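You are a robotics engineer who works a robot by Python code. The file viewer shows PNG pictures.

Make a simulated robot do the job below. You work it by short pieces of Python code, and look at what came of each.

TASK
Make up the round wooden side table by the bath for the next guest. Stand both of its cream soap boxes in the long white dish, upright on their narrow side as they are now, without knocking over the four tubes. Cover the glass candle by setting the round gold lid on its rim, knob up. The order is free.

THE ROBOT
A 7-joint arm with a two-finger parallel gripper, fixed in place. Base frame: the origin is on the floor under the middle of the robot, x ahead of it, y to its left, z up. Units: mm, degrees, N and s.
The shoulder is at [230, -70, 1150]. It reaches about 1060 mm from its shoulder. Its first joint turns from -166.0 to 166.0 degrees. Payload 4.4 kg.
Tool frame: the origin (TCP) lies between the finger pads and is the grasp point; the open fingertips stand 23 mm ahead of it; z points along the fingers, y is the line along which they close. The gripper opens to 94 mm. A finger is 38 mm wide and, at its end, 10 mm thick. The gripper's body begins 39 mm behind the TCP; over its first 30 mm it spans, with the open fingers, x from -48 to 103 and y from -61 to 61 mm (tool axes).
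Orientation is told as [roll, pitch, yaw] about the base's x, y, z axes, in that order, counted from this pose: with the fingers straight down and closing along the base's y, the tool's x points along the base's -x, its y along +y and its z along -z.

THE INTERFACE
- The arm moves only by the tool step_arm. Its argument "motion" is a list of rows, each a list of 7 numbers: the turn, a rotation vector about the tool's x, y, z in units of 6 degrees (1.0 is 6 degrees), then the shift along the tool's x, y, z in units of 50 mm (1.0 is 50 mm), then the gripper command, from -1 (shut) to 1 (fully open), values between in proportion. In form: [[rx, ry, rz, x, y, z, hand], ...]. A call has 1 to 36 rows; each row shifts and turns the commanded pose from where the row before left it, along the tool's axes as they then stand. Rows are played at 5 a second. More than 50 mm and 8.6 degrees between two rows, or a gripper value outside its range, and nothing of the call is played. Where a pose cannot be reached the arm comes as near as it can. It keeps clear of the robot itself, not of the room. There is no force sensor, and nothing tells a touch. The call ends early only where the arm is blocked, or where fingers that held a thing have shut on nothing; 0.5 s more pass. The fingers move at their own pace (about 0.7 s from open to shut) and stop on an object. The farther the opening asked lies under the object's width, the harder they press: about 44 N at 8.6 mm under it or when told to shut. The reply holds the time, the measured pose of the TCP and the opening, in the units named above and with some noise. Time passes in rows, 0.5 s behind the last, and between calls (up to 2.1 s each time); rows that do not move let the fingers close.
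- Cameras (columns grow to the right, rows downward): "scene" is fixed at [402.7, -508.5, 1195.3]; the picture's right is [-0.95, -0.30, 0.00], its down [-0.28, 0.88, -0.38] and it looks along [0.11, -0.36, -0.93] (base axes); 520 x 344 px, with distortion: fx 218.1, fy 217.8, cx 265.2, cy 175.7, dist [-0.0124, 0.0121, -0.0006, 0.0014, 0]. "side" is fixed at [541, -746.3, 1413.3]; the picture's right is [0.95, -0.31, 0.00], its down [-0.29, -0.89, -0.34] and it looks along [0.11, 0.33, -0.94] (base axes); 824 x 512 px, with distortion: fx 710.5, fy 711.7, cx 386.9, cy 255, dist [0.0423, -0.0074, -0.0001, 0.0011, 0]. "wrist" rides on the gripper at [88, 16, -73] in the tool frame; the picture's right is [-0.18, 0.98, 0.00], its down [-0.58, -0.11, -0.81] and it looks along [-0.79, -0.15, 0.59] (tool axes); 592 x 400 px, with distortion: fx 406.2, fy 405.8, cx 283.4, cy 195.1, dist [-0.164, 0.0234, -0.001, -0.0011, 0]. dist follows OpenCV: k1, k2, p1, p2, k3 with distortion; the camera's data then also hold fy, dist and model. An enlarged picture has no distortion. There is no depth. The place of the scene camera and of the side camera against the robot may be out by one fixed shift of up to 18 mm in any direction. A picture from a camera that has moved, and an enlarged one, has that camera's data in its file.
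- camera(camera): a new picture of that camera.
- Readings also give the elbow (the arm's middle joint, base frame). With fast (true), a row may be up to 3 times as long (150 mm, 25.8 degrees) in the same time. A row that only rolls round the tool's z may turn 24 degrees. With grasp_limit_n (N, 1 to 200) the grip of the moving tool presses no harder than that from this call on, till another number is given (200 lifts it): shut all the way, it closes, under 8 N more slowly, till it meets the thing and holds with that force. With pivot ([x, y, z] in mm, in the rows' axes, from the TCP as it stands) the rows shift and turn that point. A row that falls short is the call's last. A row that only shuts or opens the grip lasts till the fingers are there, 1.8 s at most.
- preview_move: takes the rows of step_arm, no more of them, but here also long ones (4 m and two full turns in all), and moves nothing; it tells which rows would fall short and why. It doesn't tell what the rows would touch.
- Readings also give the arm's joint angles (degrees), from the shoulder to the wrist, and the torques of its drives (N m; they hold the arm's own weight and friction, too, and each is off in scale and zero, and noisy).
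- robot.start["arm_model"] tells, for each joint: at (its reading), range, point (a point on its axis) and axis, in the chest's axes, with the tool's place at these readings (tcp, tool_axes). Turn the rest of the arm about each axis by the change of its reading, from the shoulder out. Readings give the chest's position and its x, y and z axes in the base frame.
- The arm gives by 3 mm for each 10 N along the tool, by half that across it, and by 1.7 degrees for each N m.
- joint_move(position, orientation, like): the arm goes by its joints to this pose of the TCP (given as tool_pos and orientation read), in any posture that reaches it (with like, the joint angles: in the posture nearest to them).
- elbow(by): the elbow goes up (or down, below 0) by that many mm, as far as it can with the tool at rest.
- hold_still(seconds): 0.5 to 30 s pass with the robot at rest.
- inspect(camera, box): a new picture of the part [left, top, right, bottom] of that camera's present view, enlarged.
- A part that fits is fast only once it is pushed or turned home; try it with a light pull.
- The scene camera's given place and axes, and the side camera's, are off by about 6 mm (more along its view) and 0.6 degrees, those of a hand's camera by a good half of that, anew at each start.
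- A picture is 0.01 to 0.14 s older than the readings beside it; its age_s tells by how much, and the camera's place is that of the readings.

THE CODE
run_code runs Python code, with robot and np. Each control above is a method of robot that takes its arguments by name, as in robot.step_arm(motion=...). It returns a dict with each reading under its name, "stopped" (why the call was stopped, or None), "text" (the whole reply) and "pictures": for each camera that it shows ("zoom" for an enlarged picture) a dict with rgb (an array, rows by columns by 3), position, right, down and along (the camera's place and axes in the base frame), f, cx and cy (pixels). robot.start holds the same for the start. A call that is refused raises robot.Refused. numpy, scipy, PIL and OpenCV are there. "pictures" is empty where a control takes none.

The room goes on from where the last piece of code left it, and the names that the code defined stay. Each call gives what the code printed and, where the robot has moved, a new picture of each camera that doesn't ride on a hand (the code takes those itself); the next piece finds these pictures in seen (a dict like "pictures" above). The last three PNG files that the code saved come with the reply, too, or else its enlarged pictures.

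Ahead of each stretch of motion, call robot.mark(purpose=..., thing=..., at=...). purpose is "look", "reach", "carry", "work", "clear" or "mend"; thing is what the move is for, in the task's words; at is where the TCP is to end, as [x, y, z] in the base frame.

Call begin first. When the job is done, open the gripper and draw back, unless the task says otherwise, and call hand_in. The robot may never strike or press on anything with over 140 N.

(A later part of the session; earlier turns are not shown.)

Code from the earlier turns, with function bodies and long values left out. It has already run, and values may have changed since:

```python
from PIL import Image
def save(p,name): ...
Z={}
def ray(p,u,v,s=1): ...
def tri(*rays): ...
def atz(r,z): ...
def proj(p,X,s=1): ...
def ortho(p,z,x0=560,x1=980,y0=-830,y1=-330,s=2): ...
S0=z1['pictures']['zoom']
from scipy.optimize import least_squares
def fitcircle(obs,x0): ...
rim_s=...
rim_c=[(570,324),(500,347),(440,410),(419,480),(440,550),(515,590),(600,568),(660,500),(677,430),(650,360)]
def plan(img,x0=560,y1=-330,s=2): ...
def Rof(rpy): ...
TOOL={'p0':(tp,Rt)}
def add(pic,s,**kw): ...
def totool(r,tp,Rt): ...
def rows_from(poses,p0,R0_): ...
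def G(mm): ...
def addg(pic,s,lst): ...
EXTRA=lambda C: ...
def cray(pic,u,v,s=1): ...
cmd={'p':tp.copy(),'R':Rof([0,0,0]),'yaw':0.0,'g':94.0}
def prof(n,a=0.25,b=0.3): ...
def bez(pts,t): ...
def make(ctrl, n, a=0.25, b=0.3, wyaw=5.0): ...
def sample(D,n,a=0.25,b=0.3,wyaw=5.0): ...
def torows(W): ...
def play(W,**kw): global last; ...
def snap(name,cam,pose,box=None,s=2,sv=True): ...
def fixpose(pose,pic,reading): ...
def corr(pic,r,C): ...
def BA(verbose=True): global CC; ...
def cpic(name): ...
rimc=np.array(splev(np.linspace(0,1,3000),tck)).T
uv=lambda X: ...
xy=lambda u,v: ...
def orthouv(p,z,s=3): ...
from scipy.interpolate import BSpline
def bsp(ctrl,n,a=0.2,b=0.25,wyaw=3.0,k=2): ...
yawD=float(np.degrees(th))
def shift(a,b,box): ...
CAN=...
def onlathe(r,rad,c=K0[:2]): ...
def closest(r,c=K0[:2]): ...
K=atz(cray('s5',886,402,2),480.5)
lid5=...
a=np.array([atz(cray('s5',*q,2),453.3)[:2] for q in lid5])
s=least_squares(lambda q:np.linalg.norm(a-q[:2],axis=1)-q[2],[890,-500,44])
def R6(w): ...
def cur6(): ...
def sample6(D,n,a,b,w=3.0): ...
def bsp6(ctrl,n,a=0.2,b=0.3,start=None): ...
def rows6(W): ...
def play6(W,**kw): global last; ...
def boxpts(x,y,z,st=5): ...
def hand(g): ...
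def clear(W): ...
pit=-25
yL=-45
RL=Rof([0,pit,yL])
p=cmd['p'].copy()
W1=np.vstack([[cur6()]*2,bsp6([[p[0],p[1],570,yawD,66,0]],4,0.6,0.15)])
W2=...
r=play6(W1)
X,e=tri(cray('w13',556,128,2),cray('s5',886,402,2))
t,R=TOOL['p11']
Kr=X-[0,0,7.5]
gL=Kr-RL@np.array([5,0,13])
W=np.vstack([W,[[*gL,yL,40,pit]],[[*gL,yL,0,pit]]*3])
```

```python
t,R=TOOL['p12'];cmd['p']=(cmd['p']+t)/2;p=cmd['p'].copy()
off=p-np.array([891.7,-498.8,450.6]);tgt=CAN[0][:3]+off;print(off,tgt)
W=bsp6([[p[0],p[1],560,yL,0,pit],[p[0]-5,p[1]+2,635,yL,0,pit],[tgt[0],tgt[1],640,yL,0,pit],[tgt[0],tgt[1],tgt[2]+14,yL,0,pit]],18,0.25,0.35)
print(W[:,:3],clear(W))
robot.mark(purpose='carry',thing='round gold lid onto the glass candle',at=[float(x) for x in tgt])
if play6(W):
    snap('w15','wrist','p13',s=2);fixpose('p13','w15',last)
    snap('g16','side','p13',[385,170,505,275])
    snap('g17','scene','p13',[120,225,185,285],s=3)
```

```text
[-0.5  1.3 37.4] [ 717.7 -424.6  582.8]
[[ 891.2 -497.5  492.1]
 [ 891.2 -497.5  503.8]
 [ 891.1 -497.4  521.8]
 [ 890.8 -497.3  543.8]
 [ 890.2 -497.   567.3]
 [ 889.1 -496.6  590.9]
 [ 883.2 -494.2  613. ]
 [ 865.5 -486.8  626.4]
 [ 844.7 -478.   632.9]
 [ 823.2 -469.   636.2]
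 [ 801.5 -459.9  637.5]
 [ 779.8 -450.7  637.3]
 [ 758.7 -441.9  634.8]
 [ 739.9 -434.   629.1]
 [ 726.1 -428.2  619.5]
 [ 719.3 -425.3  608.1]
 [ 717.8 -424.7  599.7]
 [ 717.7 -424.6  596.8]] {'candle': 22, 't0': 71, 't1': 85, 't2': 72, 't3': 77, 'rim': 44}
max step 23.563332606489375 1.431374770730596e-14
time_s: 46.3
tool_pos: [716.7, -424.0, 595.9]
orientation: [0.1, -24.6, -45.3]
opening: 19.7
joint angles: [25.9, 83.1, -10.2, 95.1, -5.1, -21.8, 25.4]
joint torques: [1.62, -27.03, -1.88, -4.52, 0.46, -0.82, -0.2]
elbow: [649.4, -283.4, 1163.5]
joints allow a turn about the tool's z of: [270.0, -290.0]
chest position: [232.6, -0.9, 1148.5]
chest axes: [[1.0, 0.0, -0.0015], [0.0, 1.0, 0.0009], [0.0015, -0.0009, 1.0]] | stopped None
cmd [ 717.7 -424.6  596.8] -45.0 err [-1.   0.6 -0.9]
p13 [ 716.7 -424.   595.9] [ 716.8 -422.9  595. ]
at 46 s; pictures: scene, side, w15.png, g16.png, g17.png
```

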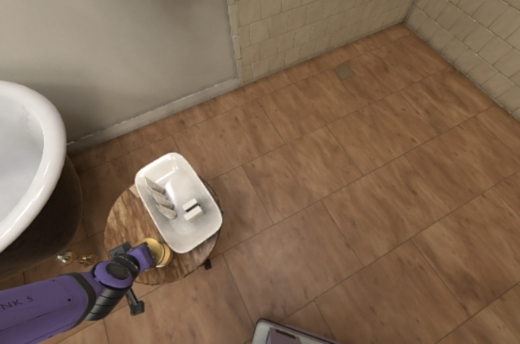

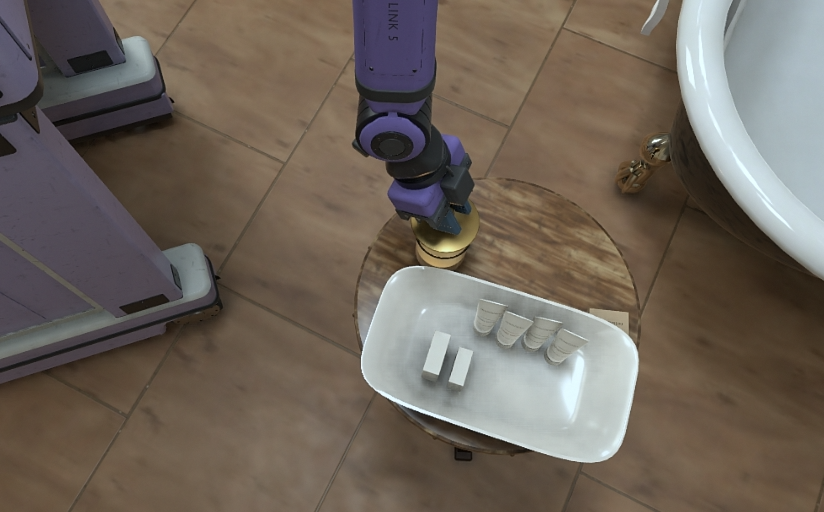

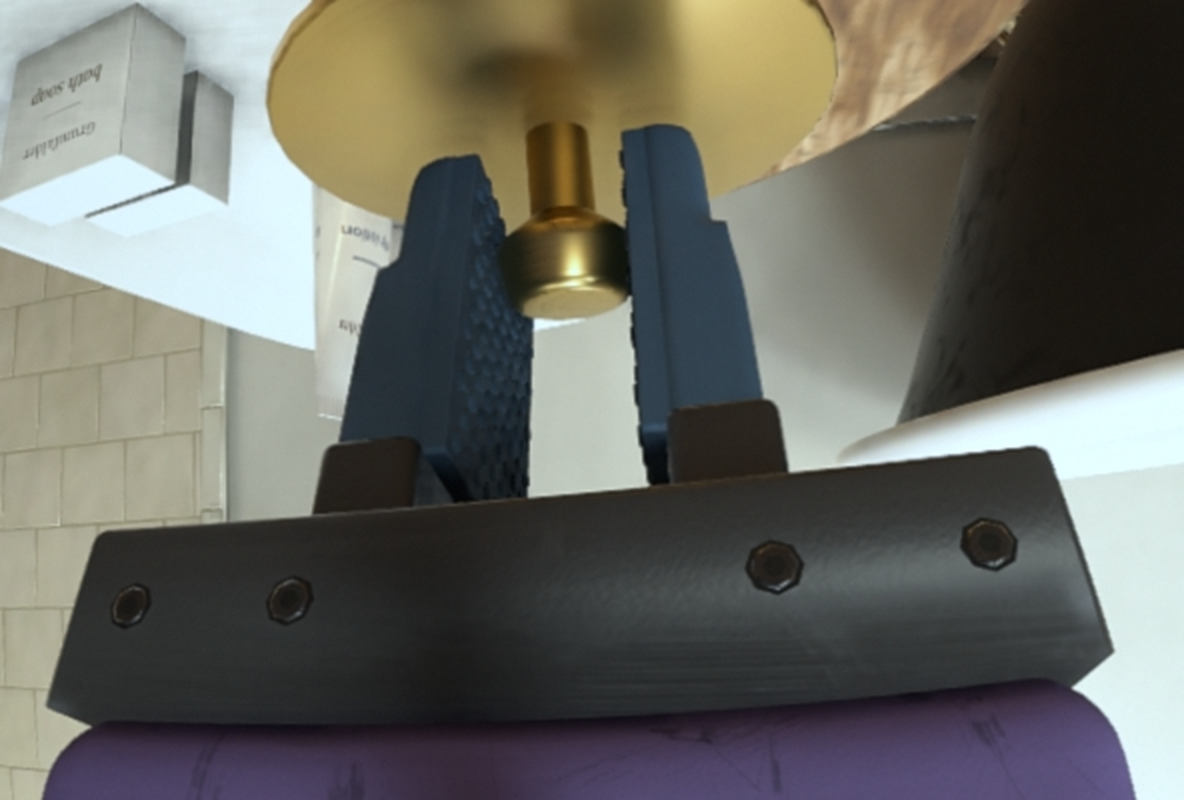

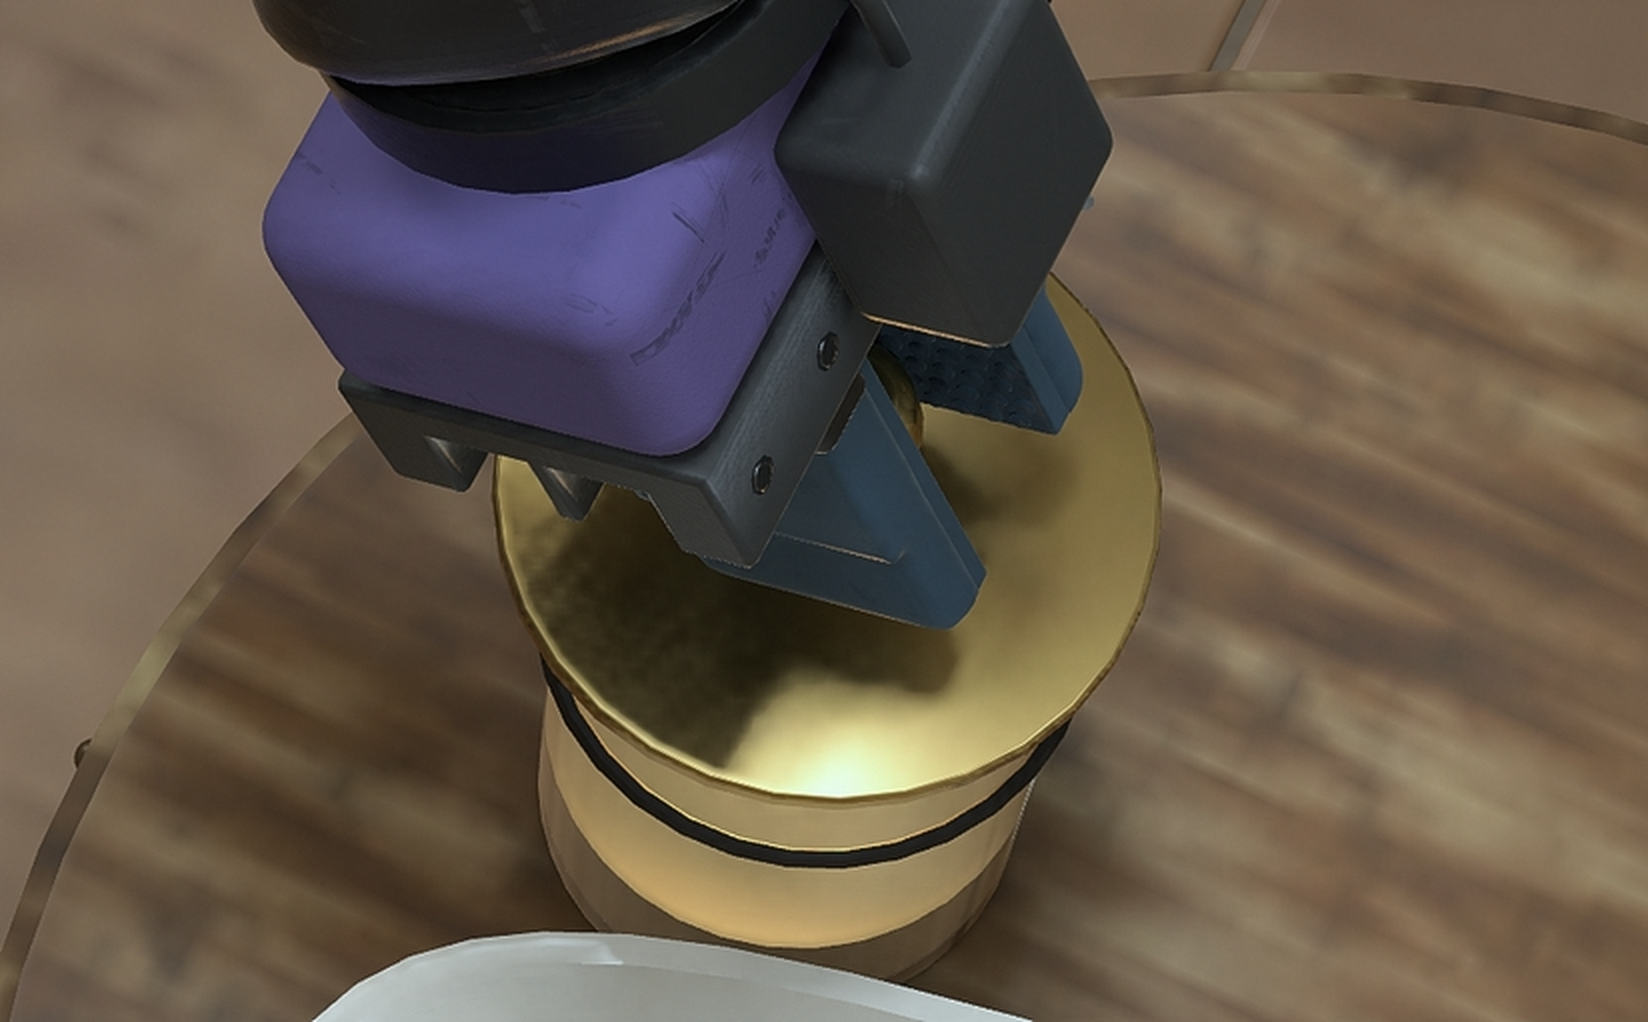

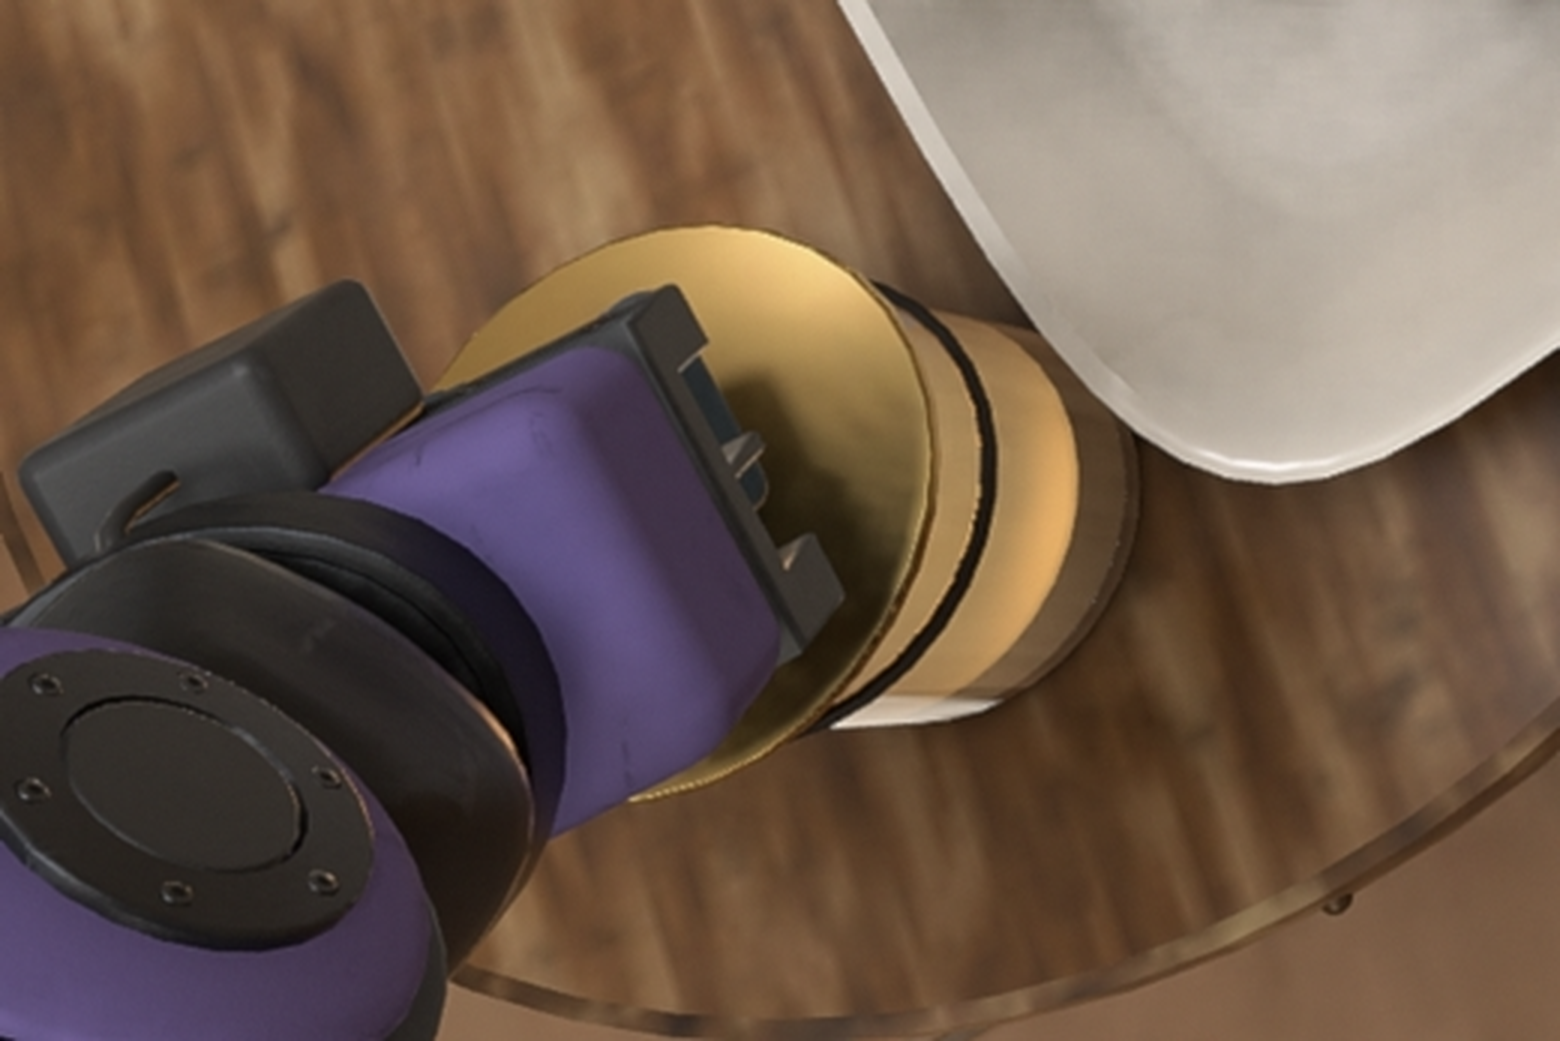

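```python
ls=[(493,480),(500,550),(522,620),(562,685),(622,738),(692,777),(770,800),(845,805),(915,795),(985,772),(1050,735),(1105,682),(1140,618),(1158,555),(1162,490),(1152,425),(1130,370),(1095,315)]
lc=[(440,383),(480,330),(550,270),(620,237),(700,224),(770,234),(840,265),(895,320),(930,400),(939,470),(928,550),(895,630),(840,705),(770,760),(700,790),(640,803)]
f=fitcircle([cray('g16',*a,2) for a in ls]+[cray('g17',*a,3) for a in lc],[718,-426,560,44]);print(f)
f0=fitcircle([cray('s1',*a,2) for a in rim_s]+[cray('c1',*a,2) for a in rim_c],[721,-436,550,38]);print(f0[0],CAN[0])
def cen(pic,pts,s,z):
    a=np.array([atz(cray(pic,*q,s),z)[:2] for q in pts]);return least_squares(lambda q:np.linalg.norm(a-q[:2],axis=1)-q[2],[*a.mean(0),40]).x
print('side',cen('g16',ls,2,560),cen('s1',rim_s,2,545.4));print('scene',cen('g17',lc,3,560),cen('c1',rim_c,2,545.4))
```

```text
(array([ 717.6, -424.2,  558.4,   44.2]), array([-0.4, -0.4,  0. ,  0.4,  0.1,  0. , -0. , -0.1, -0.3, -0.2,  0.1,
        0.3,  0. , -0.1, -0.2, -0.1, -0.1, -0. , -0.3,  0.2,  0.7,  0.7,
        0.2, -0.4, -0.5, -0.5, -0.4,  0.1,  0.4,  0.7,  0.8,  0.4, -0.4,
       -0.7]))
[ 718.6 -425.6  544.2   35.8] [ 718.1 -426.   545.4   35.8]
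side [ 717.3 -424.9   44. ] [ 718.3 -426.    35.6]
scene [ 716.8 -424.3   44.2] [ 718.  -425.7   36. ]
at 46 s; pictures: none, as the robot has not moved
```

```python
q=cmd['p']+[1.1,-1.3,-13.0]
W=bsp6([[*q,yL,0,pit]],4,0.25,0.65)
if play6(W):
    snap('w16','wrist','p14',s=2);fixpose('p14','w16',last)
    snap('g18','side','p14',[385,170,505,275])
    snap('g19','scene','p14',[120,225,185,285],s=3)
    print(shift('w15','w16',(258,55,302,105)))
```

```text
max step 4.806788609064114 0.0
time_s: 47.4
tool_pos: [718.4, -425.3, 584.5]
orientation: [0.1, -24.6, -45.2]
opening: 19.7
joint angles: [26.1, 84.7, -10.2, 93.3, -5.0, -21.6, 25.4]
joint torques: [1.9, -27.0, -1.42, -4.46, 0.39, -0.83, -0.2]
elbow: [648.3, -284.4, 1151.1]
joints allow a turn about the tool's z of: [270.0, -290.0]
chest position: [232.6, -0.9, 1148.5]
chest axes: [[1.0, 0.0, -0.0015], [0.0, 1.0, 0.0009], [0.0015, -0.0009, 1.0]] | stopped None
cmd [ 718.8 -425.9  583.8] -45.0 err [-0.4  0.6  0.7]
p14 [ 718.4 -425.3  584.5] [ 718.4 -425.7  583.3]
(1.0, [-0.05, -0.02])
at 47 s; pictures: scene, side, w16.png, g18.png, g19.png
```

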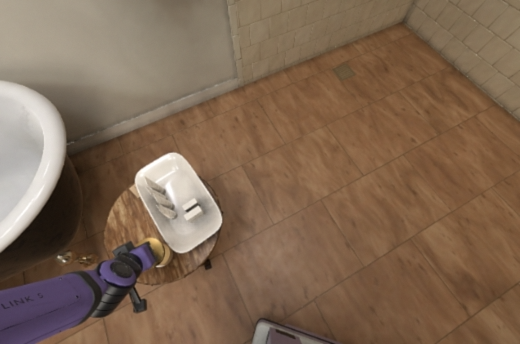

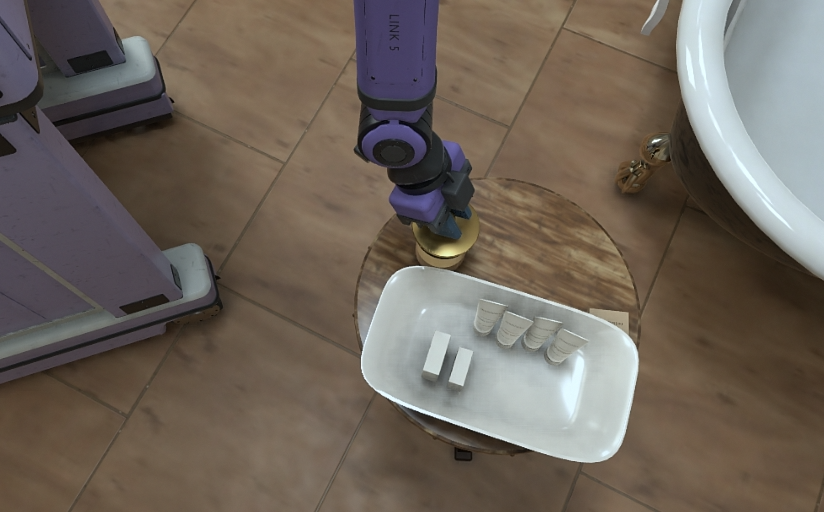

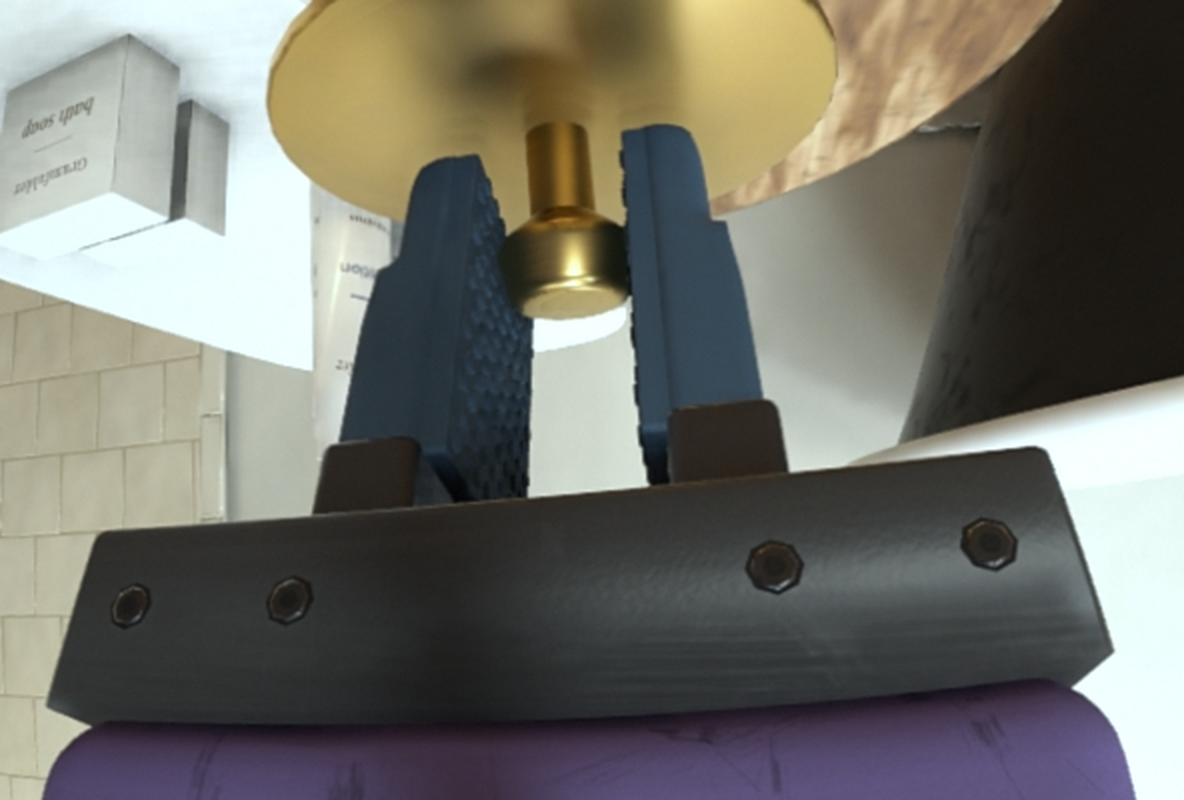

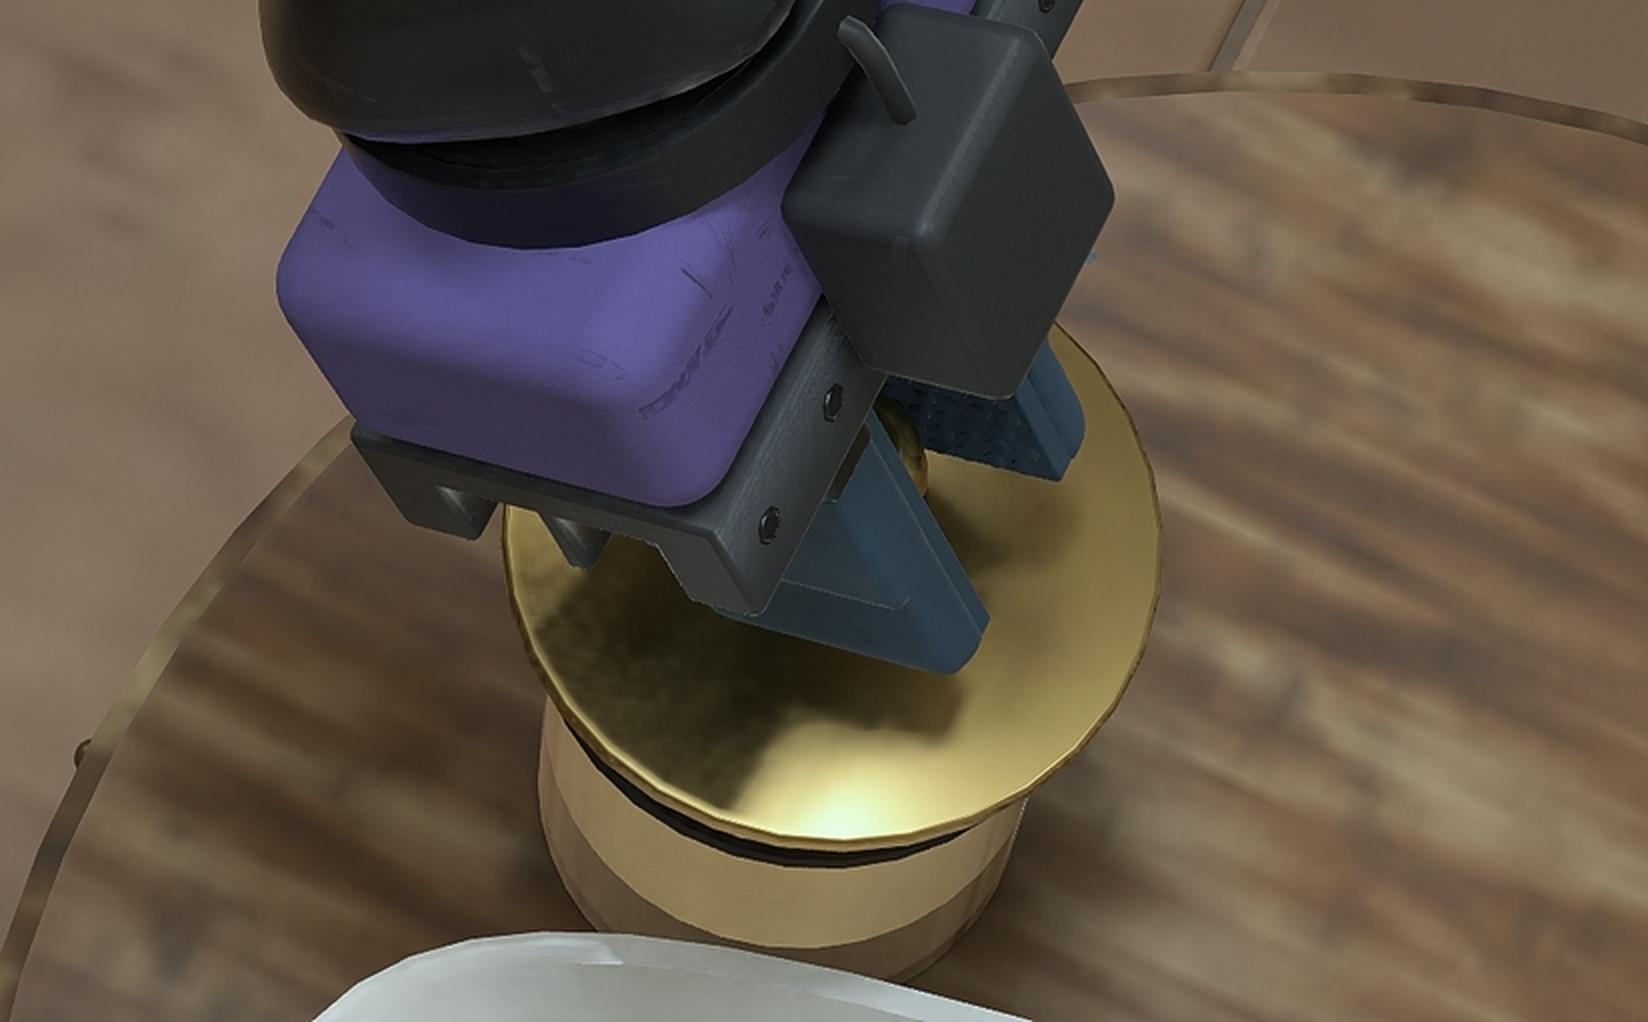

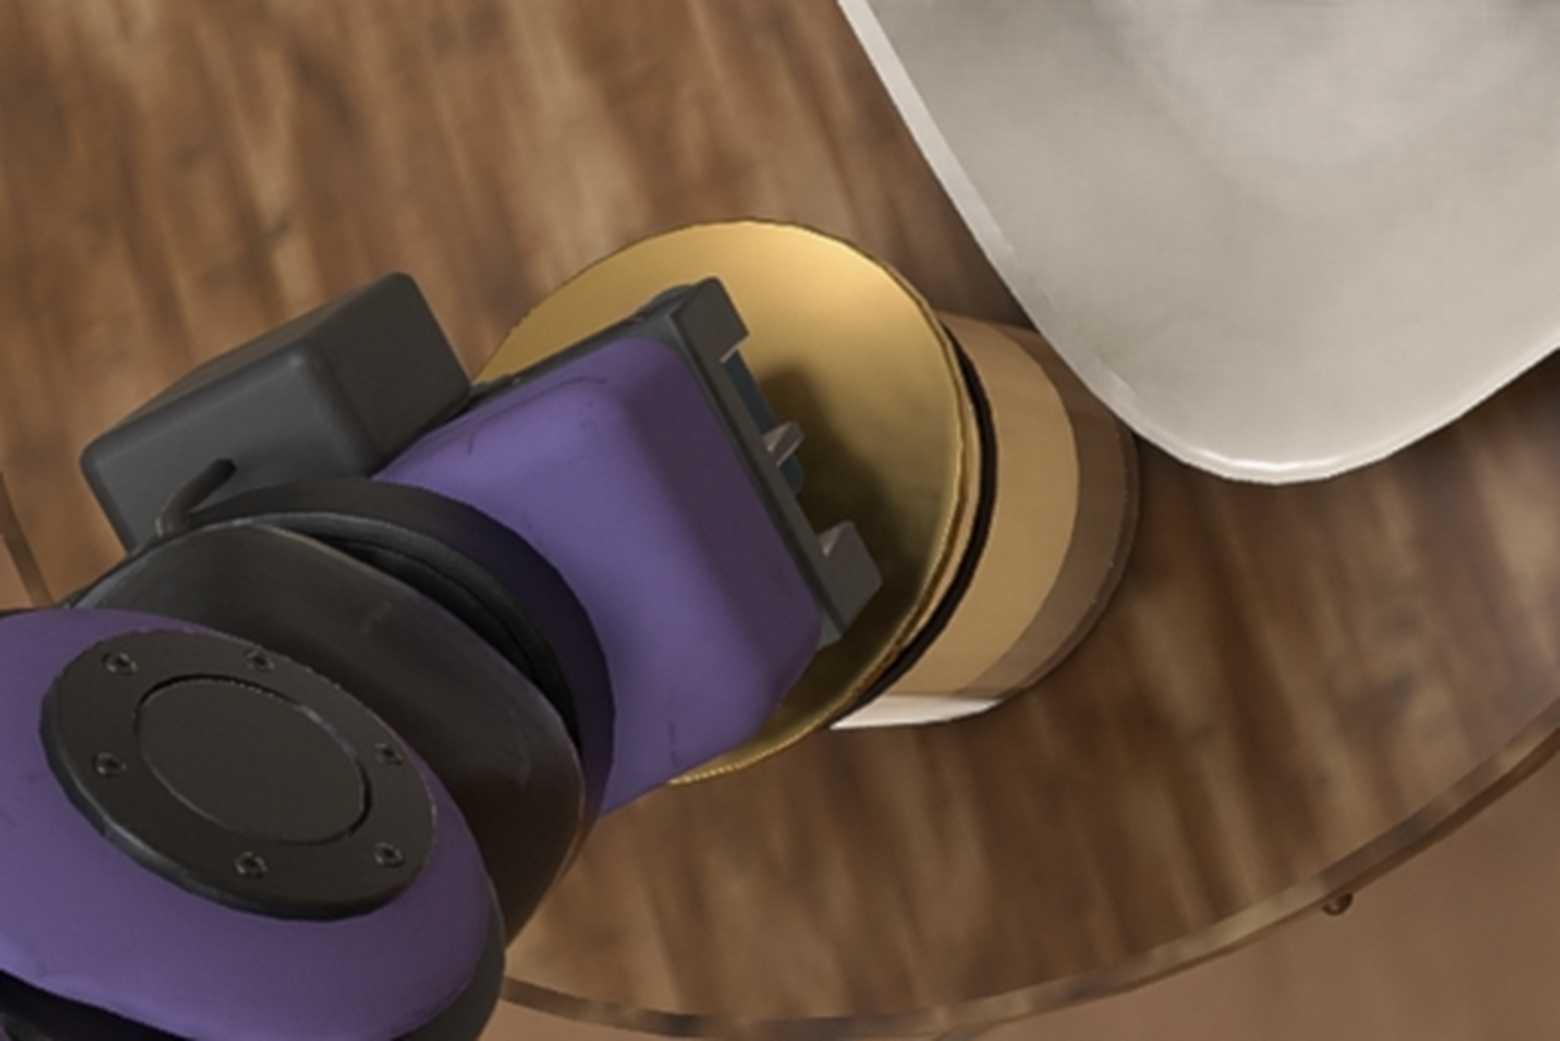

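```python
q=cmd['p']+[0,0,-1.3]
r=play6(np.array([[*q,yL,0,pit]]))
back=q+np.array([-50,50,150])
robot.mark(purpose='clear',thing='round gold lid',at=[float(x) for x in back])
cmd['g']=46
W=np.vstack([[cur6()]*2,bsp6([[*(q+[-8,8,50]),yL,60,pit],[*back,yL,94,pit]],8,0.35,0.35)])
if play6(W):
    snap('f1','side','p15',[340,160,660,470])
    snap('f2','scene','p15',[115,180,225,280],s=3)
    snap('f3','side','p15',[385,170,505,275])
```

```text
max step 1.2999999999999547 0.0
time_s: 47.8
tool_pos: [718.1, -425.3, 584.4]
orientation: [0.1, -24.9, -45.3]
opening: 19.7
joint angles: [26.1, 84.7, -10.2, 93.4, -5.0, -21.8, 25.4]
joint torques: [2.02, -23.92, -1.38, -4.12, 0.37, -0.44, -0.21]
elbow: [648.3, -284.4, 1151.1]
joints allow a turn about the tool's z of: [270.0, -290.0]
chest position: [232.5, -1.9, 1150.2]
chest axes: [[1.0, 0.0, -0.0014], [0.0, 1.0, 0.0008], [0.0014, -0.0008, 1.0]] | stopped None
cmd [ 718.8 -425.9  582.5] -45.0 err [-0.7  0.6  1.9]
max step 27.89050455570859 4.64524649484921e-15
time_s: 50.5
tool_pos: [669.0, -376.4, 733.0]
orientation: [-0.1, -25.1, -45.2]
opening: 91.5
joint angles: [22.9, 65.8, -11.2, 118.2, -4.3, -27.6, 24.0]
joint torques: [1.45, -23.35, -1.2, -3.76, 0.42, -0.68, -0.14]
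elbow: [635.2, -251.3, 1305.4]
joints allow a turn about the tool's z of: [270.0, -300.0]
chest position: [232.5, -1.9, 1150.2]
chest axes: [[1.0, 0.0001, -0.0014], [-0.0001, 1.0, 0.0008], [0.0014, -0.0008, 1.0]] | stopped None
cmd [ 668.8 -375.9  732.5] -45.0 err [ 0.2 -0.5  0.5]
at 51 s; pictures: scene, side, f1.png, f2.png, f3.png
```

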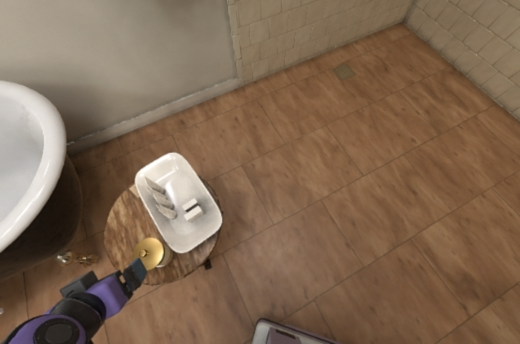

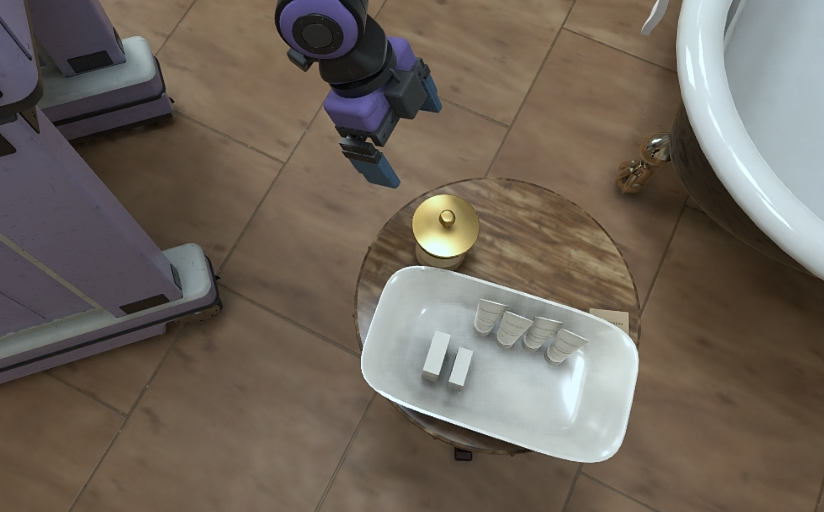

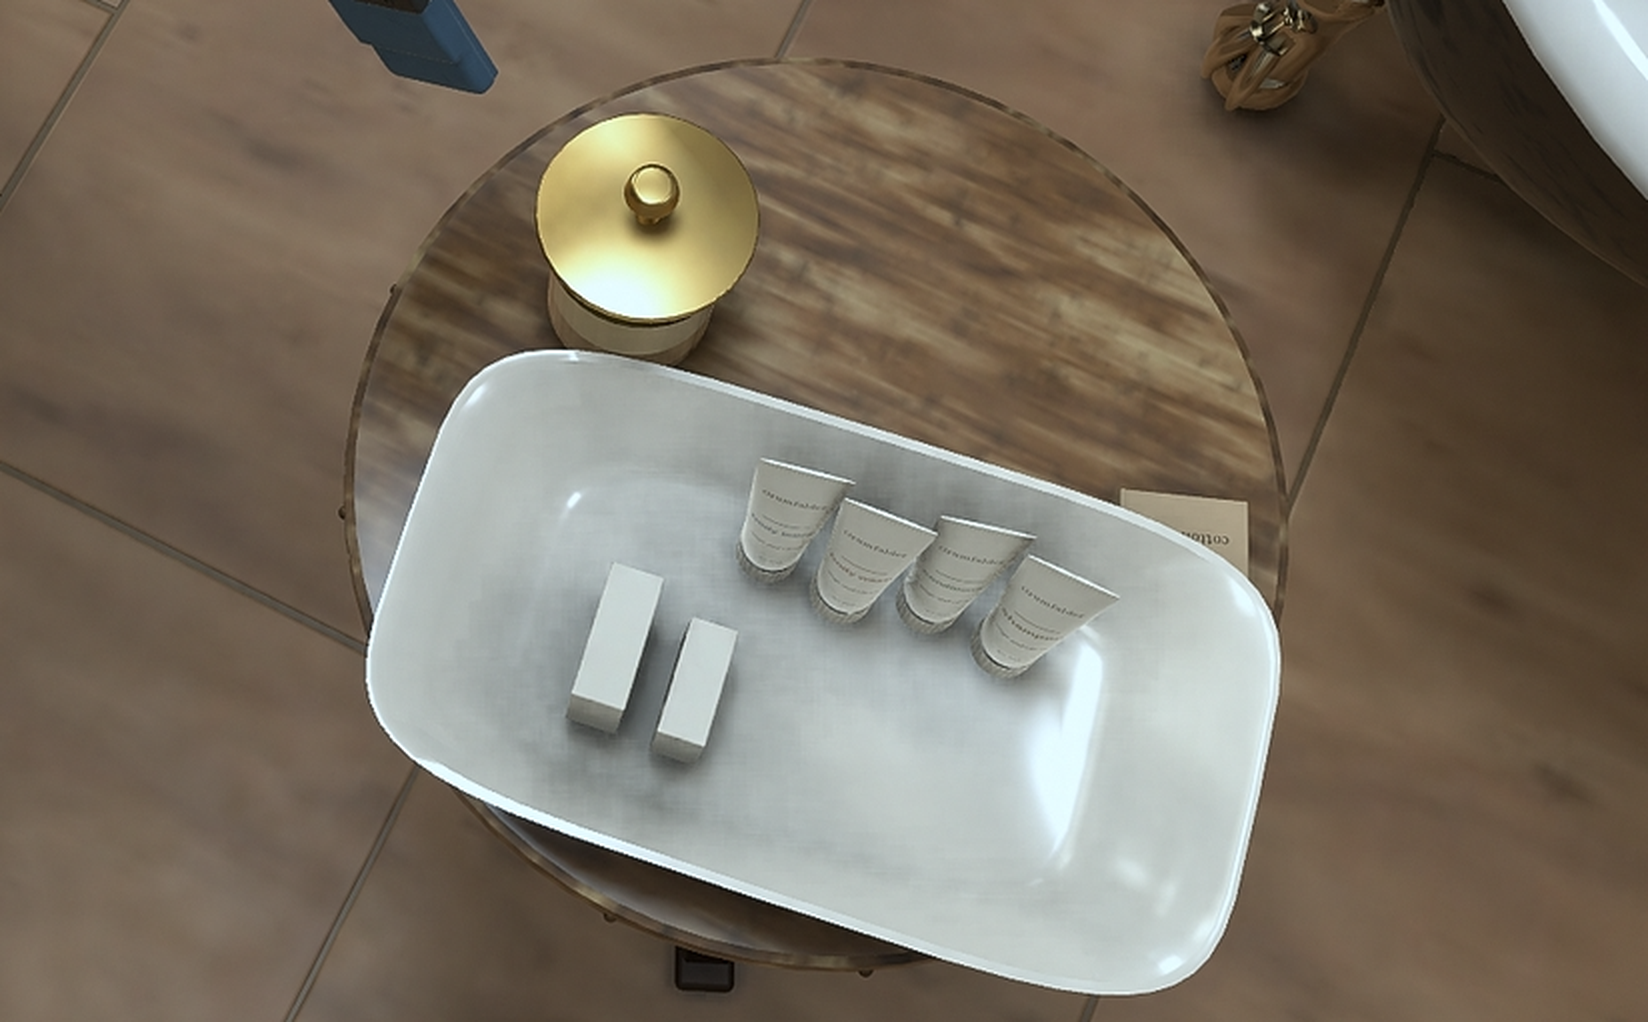

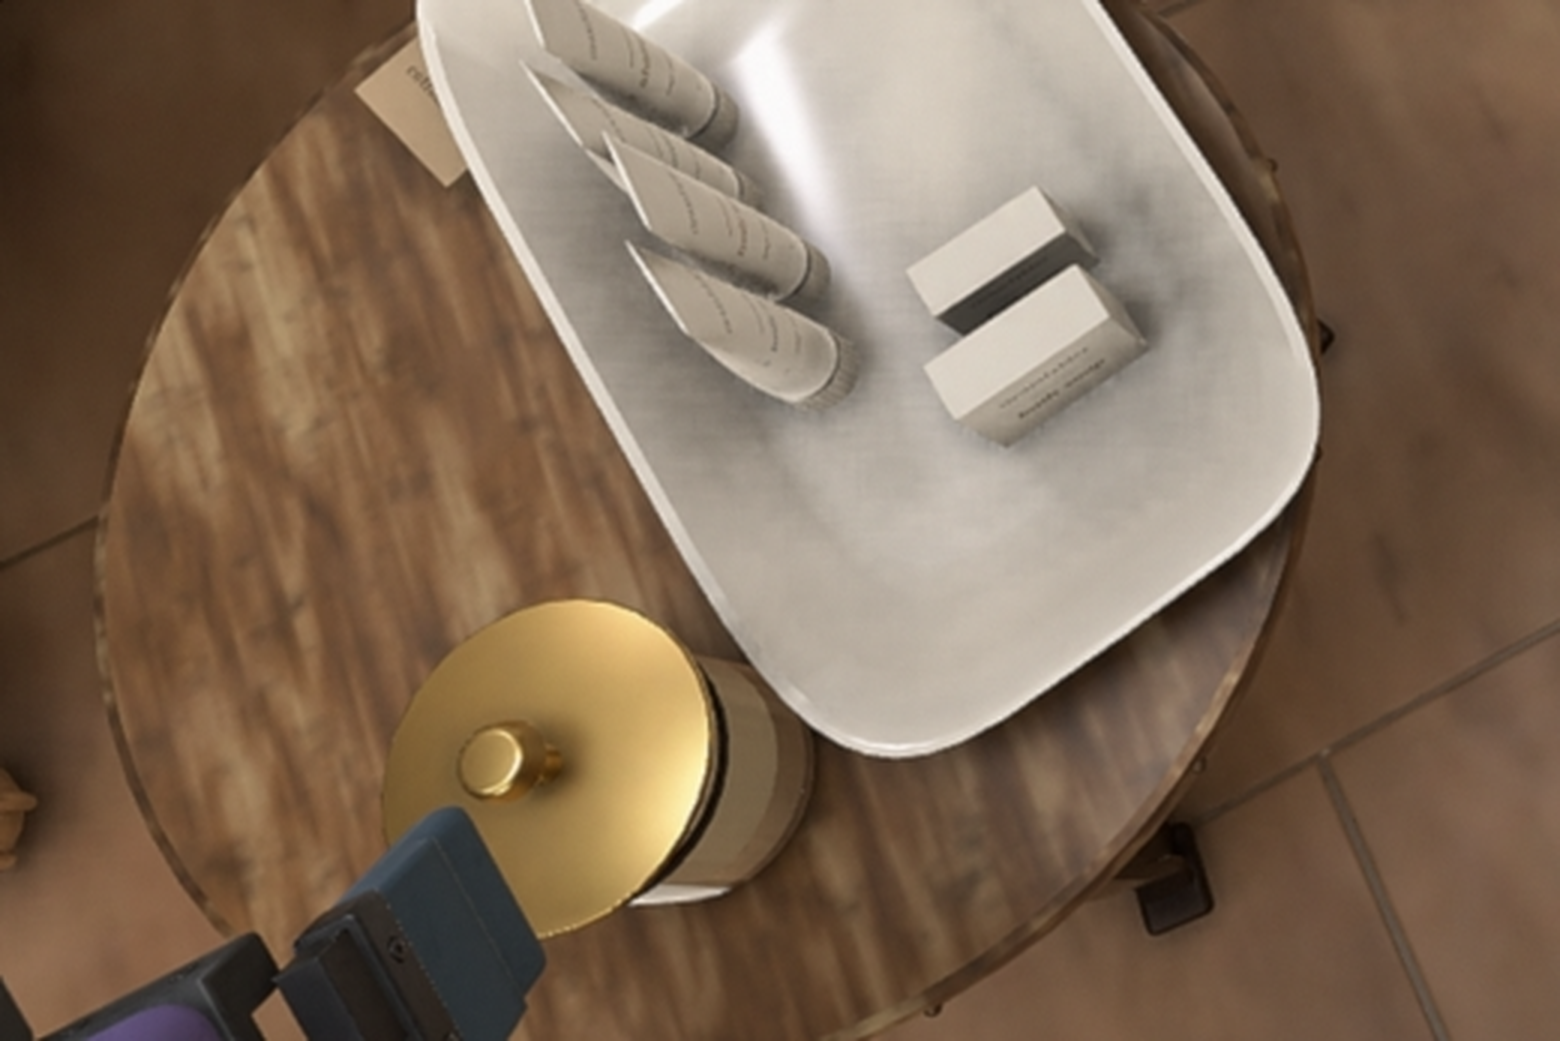

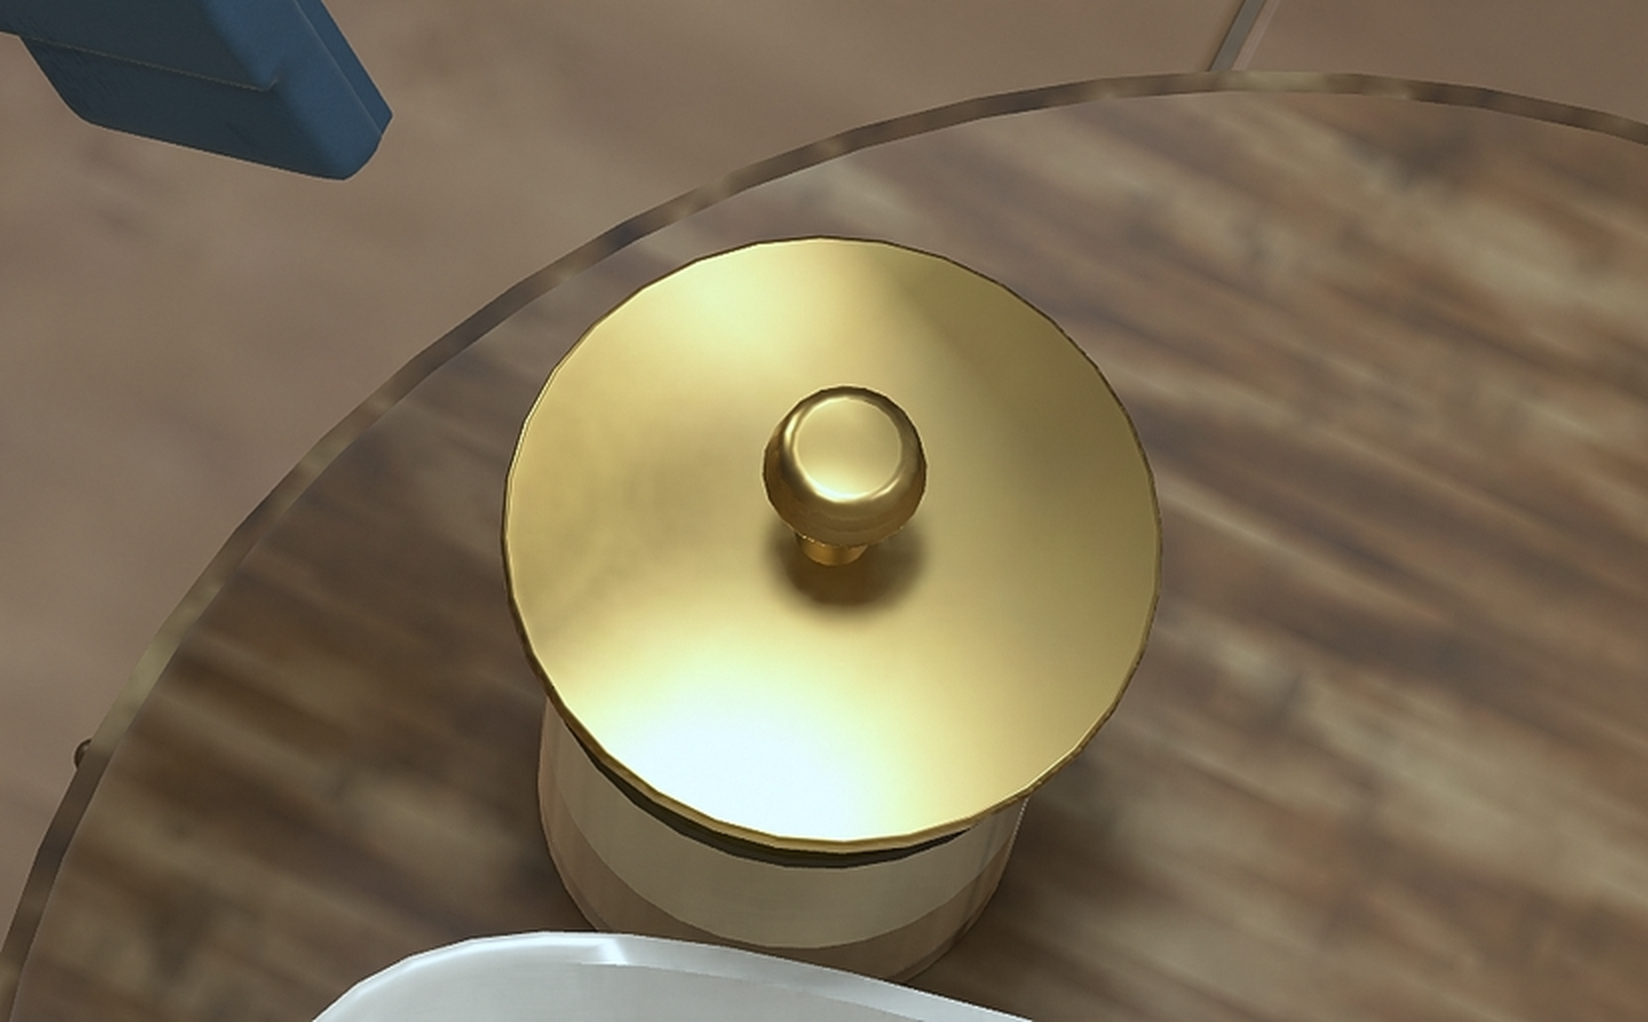

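```python
print('knob',tri(cray('f3',848,447,2),cray('f2',490,761,3)),'rim',CAN[0])
print('lid',cen('f3',[(825,236),(700,257),(595,320),(523,420),(501,540),(530,663),(630,781),(770,842),(920,839),(1055,775),(1140,660),(1162,535),(1132,415),(1055,315),(945,256)],2,547.8))
for nm,a,b in [('B',(614,562),(958,418)),('B',(662,577),(923,368)),('B',(623,711),(1077,264)),('B',(572,692),(1111,317)),('A',(694,617),(936,317)),('A',(738,631),(906,271)),('A',(704,747),(1036,185)),('A',(658,732),(1066,232))]:
    X,e=tri(cray('f1',*a,2),cray('f2',*b,3));print(nm,uv(X),round(X[2],1))
d=np.abs(Z['f1']['rgb'].astype(int)-S0['rgb']).astype(np.uint8);Image.fromarray(d).save('diff.png')
```

```text
knob (array([ 718.1, -426.5,  577.6]), [0.025129991550914766, 0.025129991551009975]) rim [ 718.1 -426.   545.4   35.8]
lid [ 718.3 -426.7   44. ]
B [-87.1   6.4] 517.3
B [-67.8   6.8] 517.9
B [-67.2 -46.8] 516.7
B [-87.7 -46.3] 516.5
A [-51.6  -1.8] 506.5
A [-34.1  -2. ] 508.5
A [-34.2 -48.7] 508.8
A [-52.2 -48.3] 506.4
at 51 s; pictures: diff.png
```

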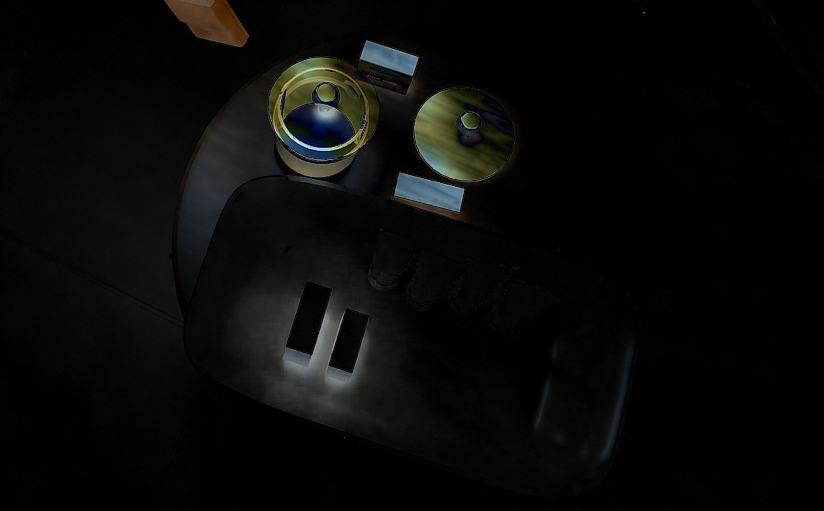

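Request:
hand_in()

```text
Handed in.
```

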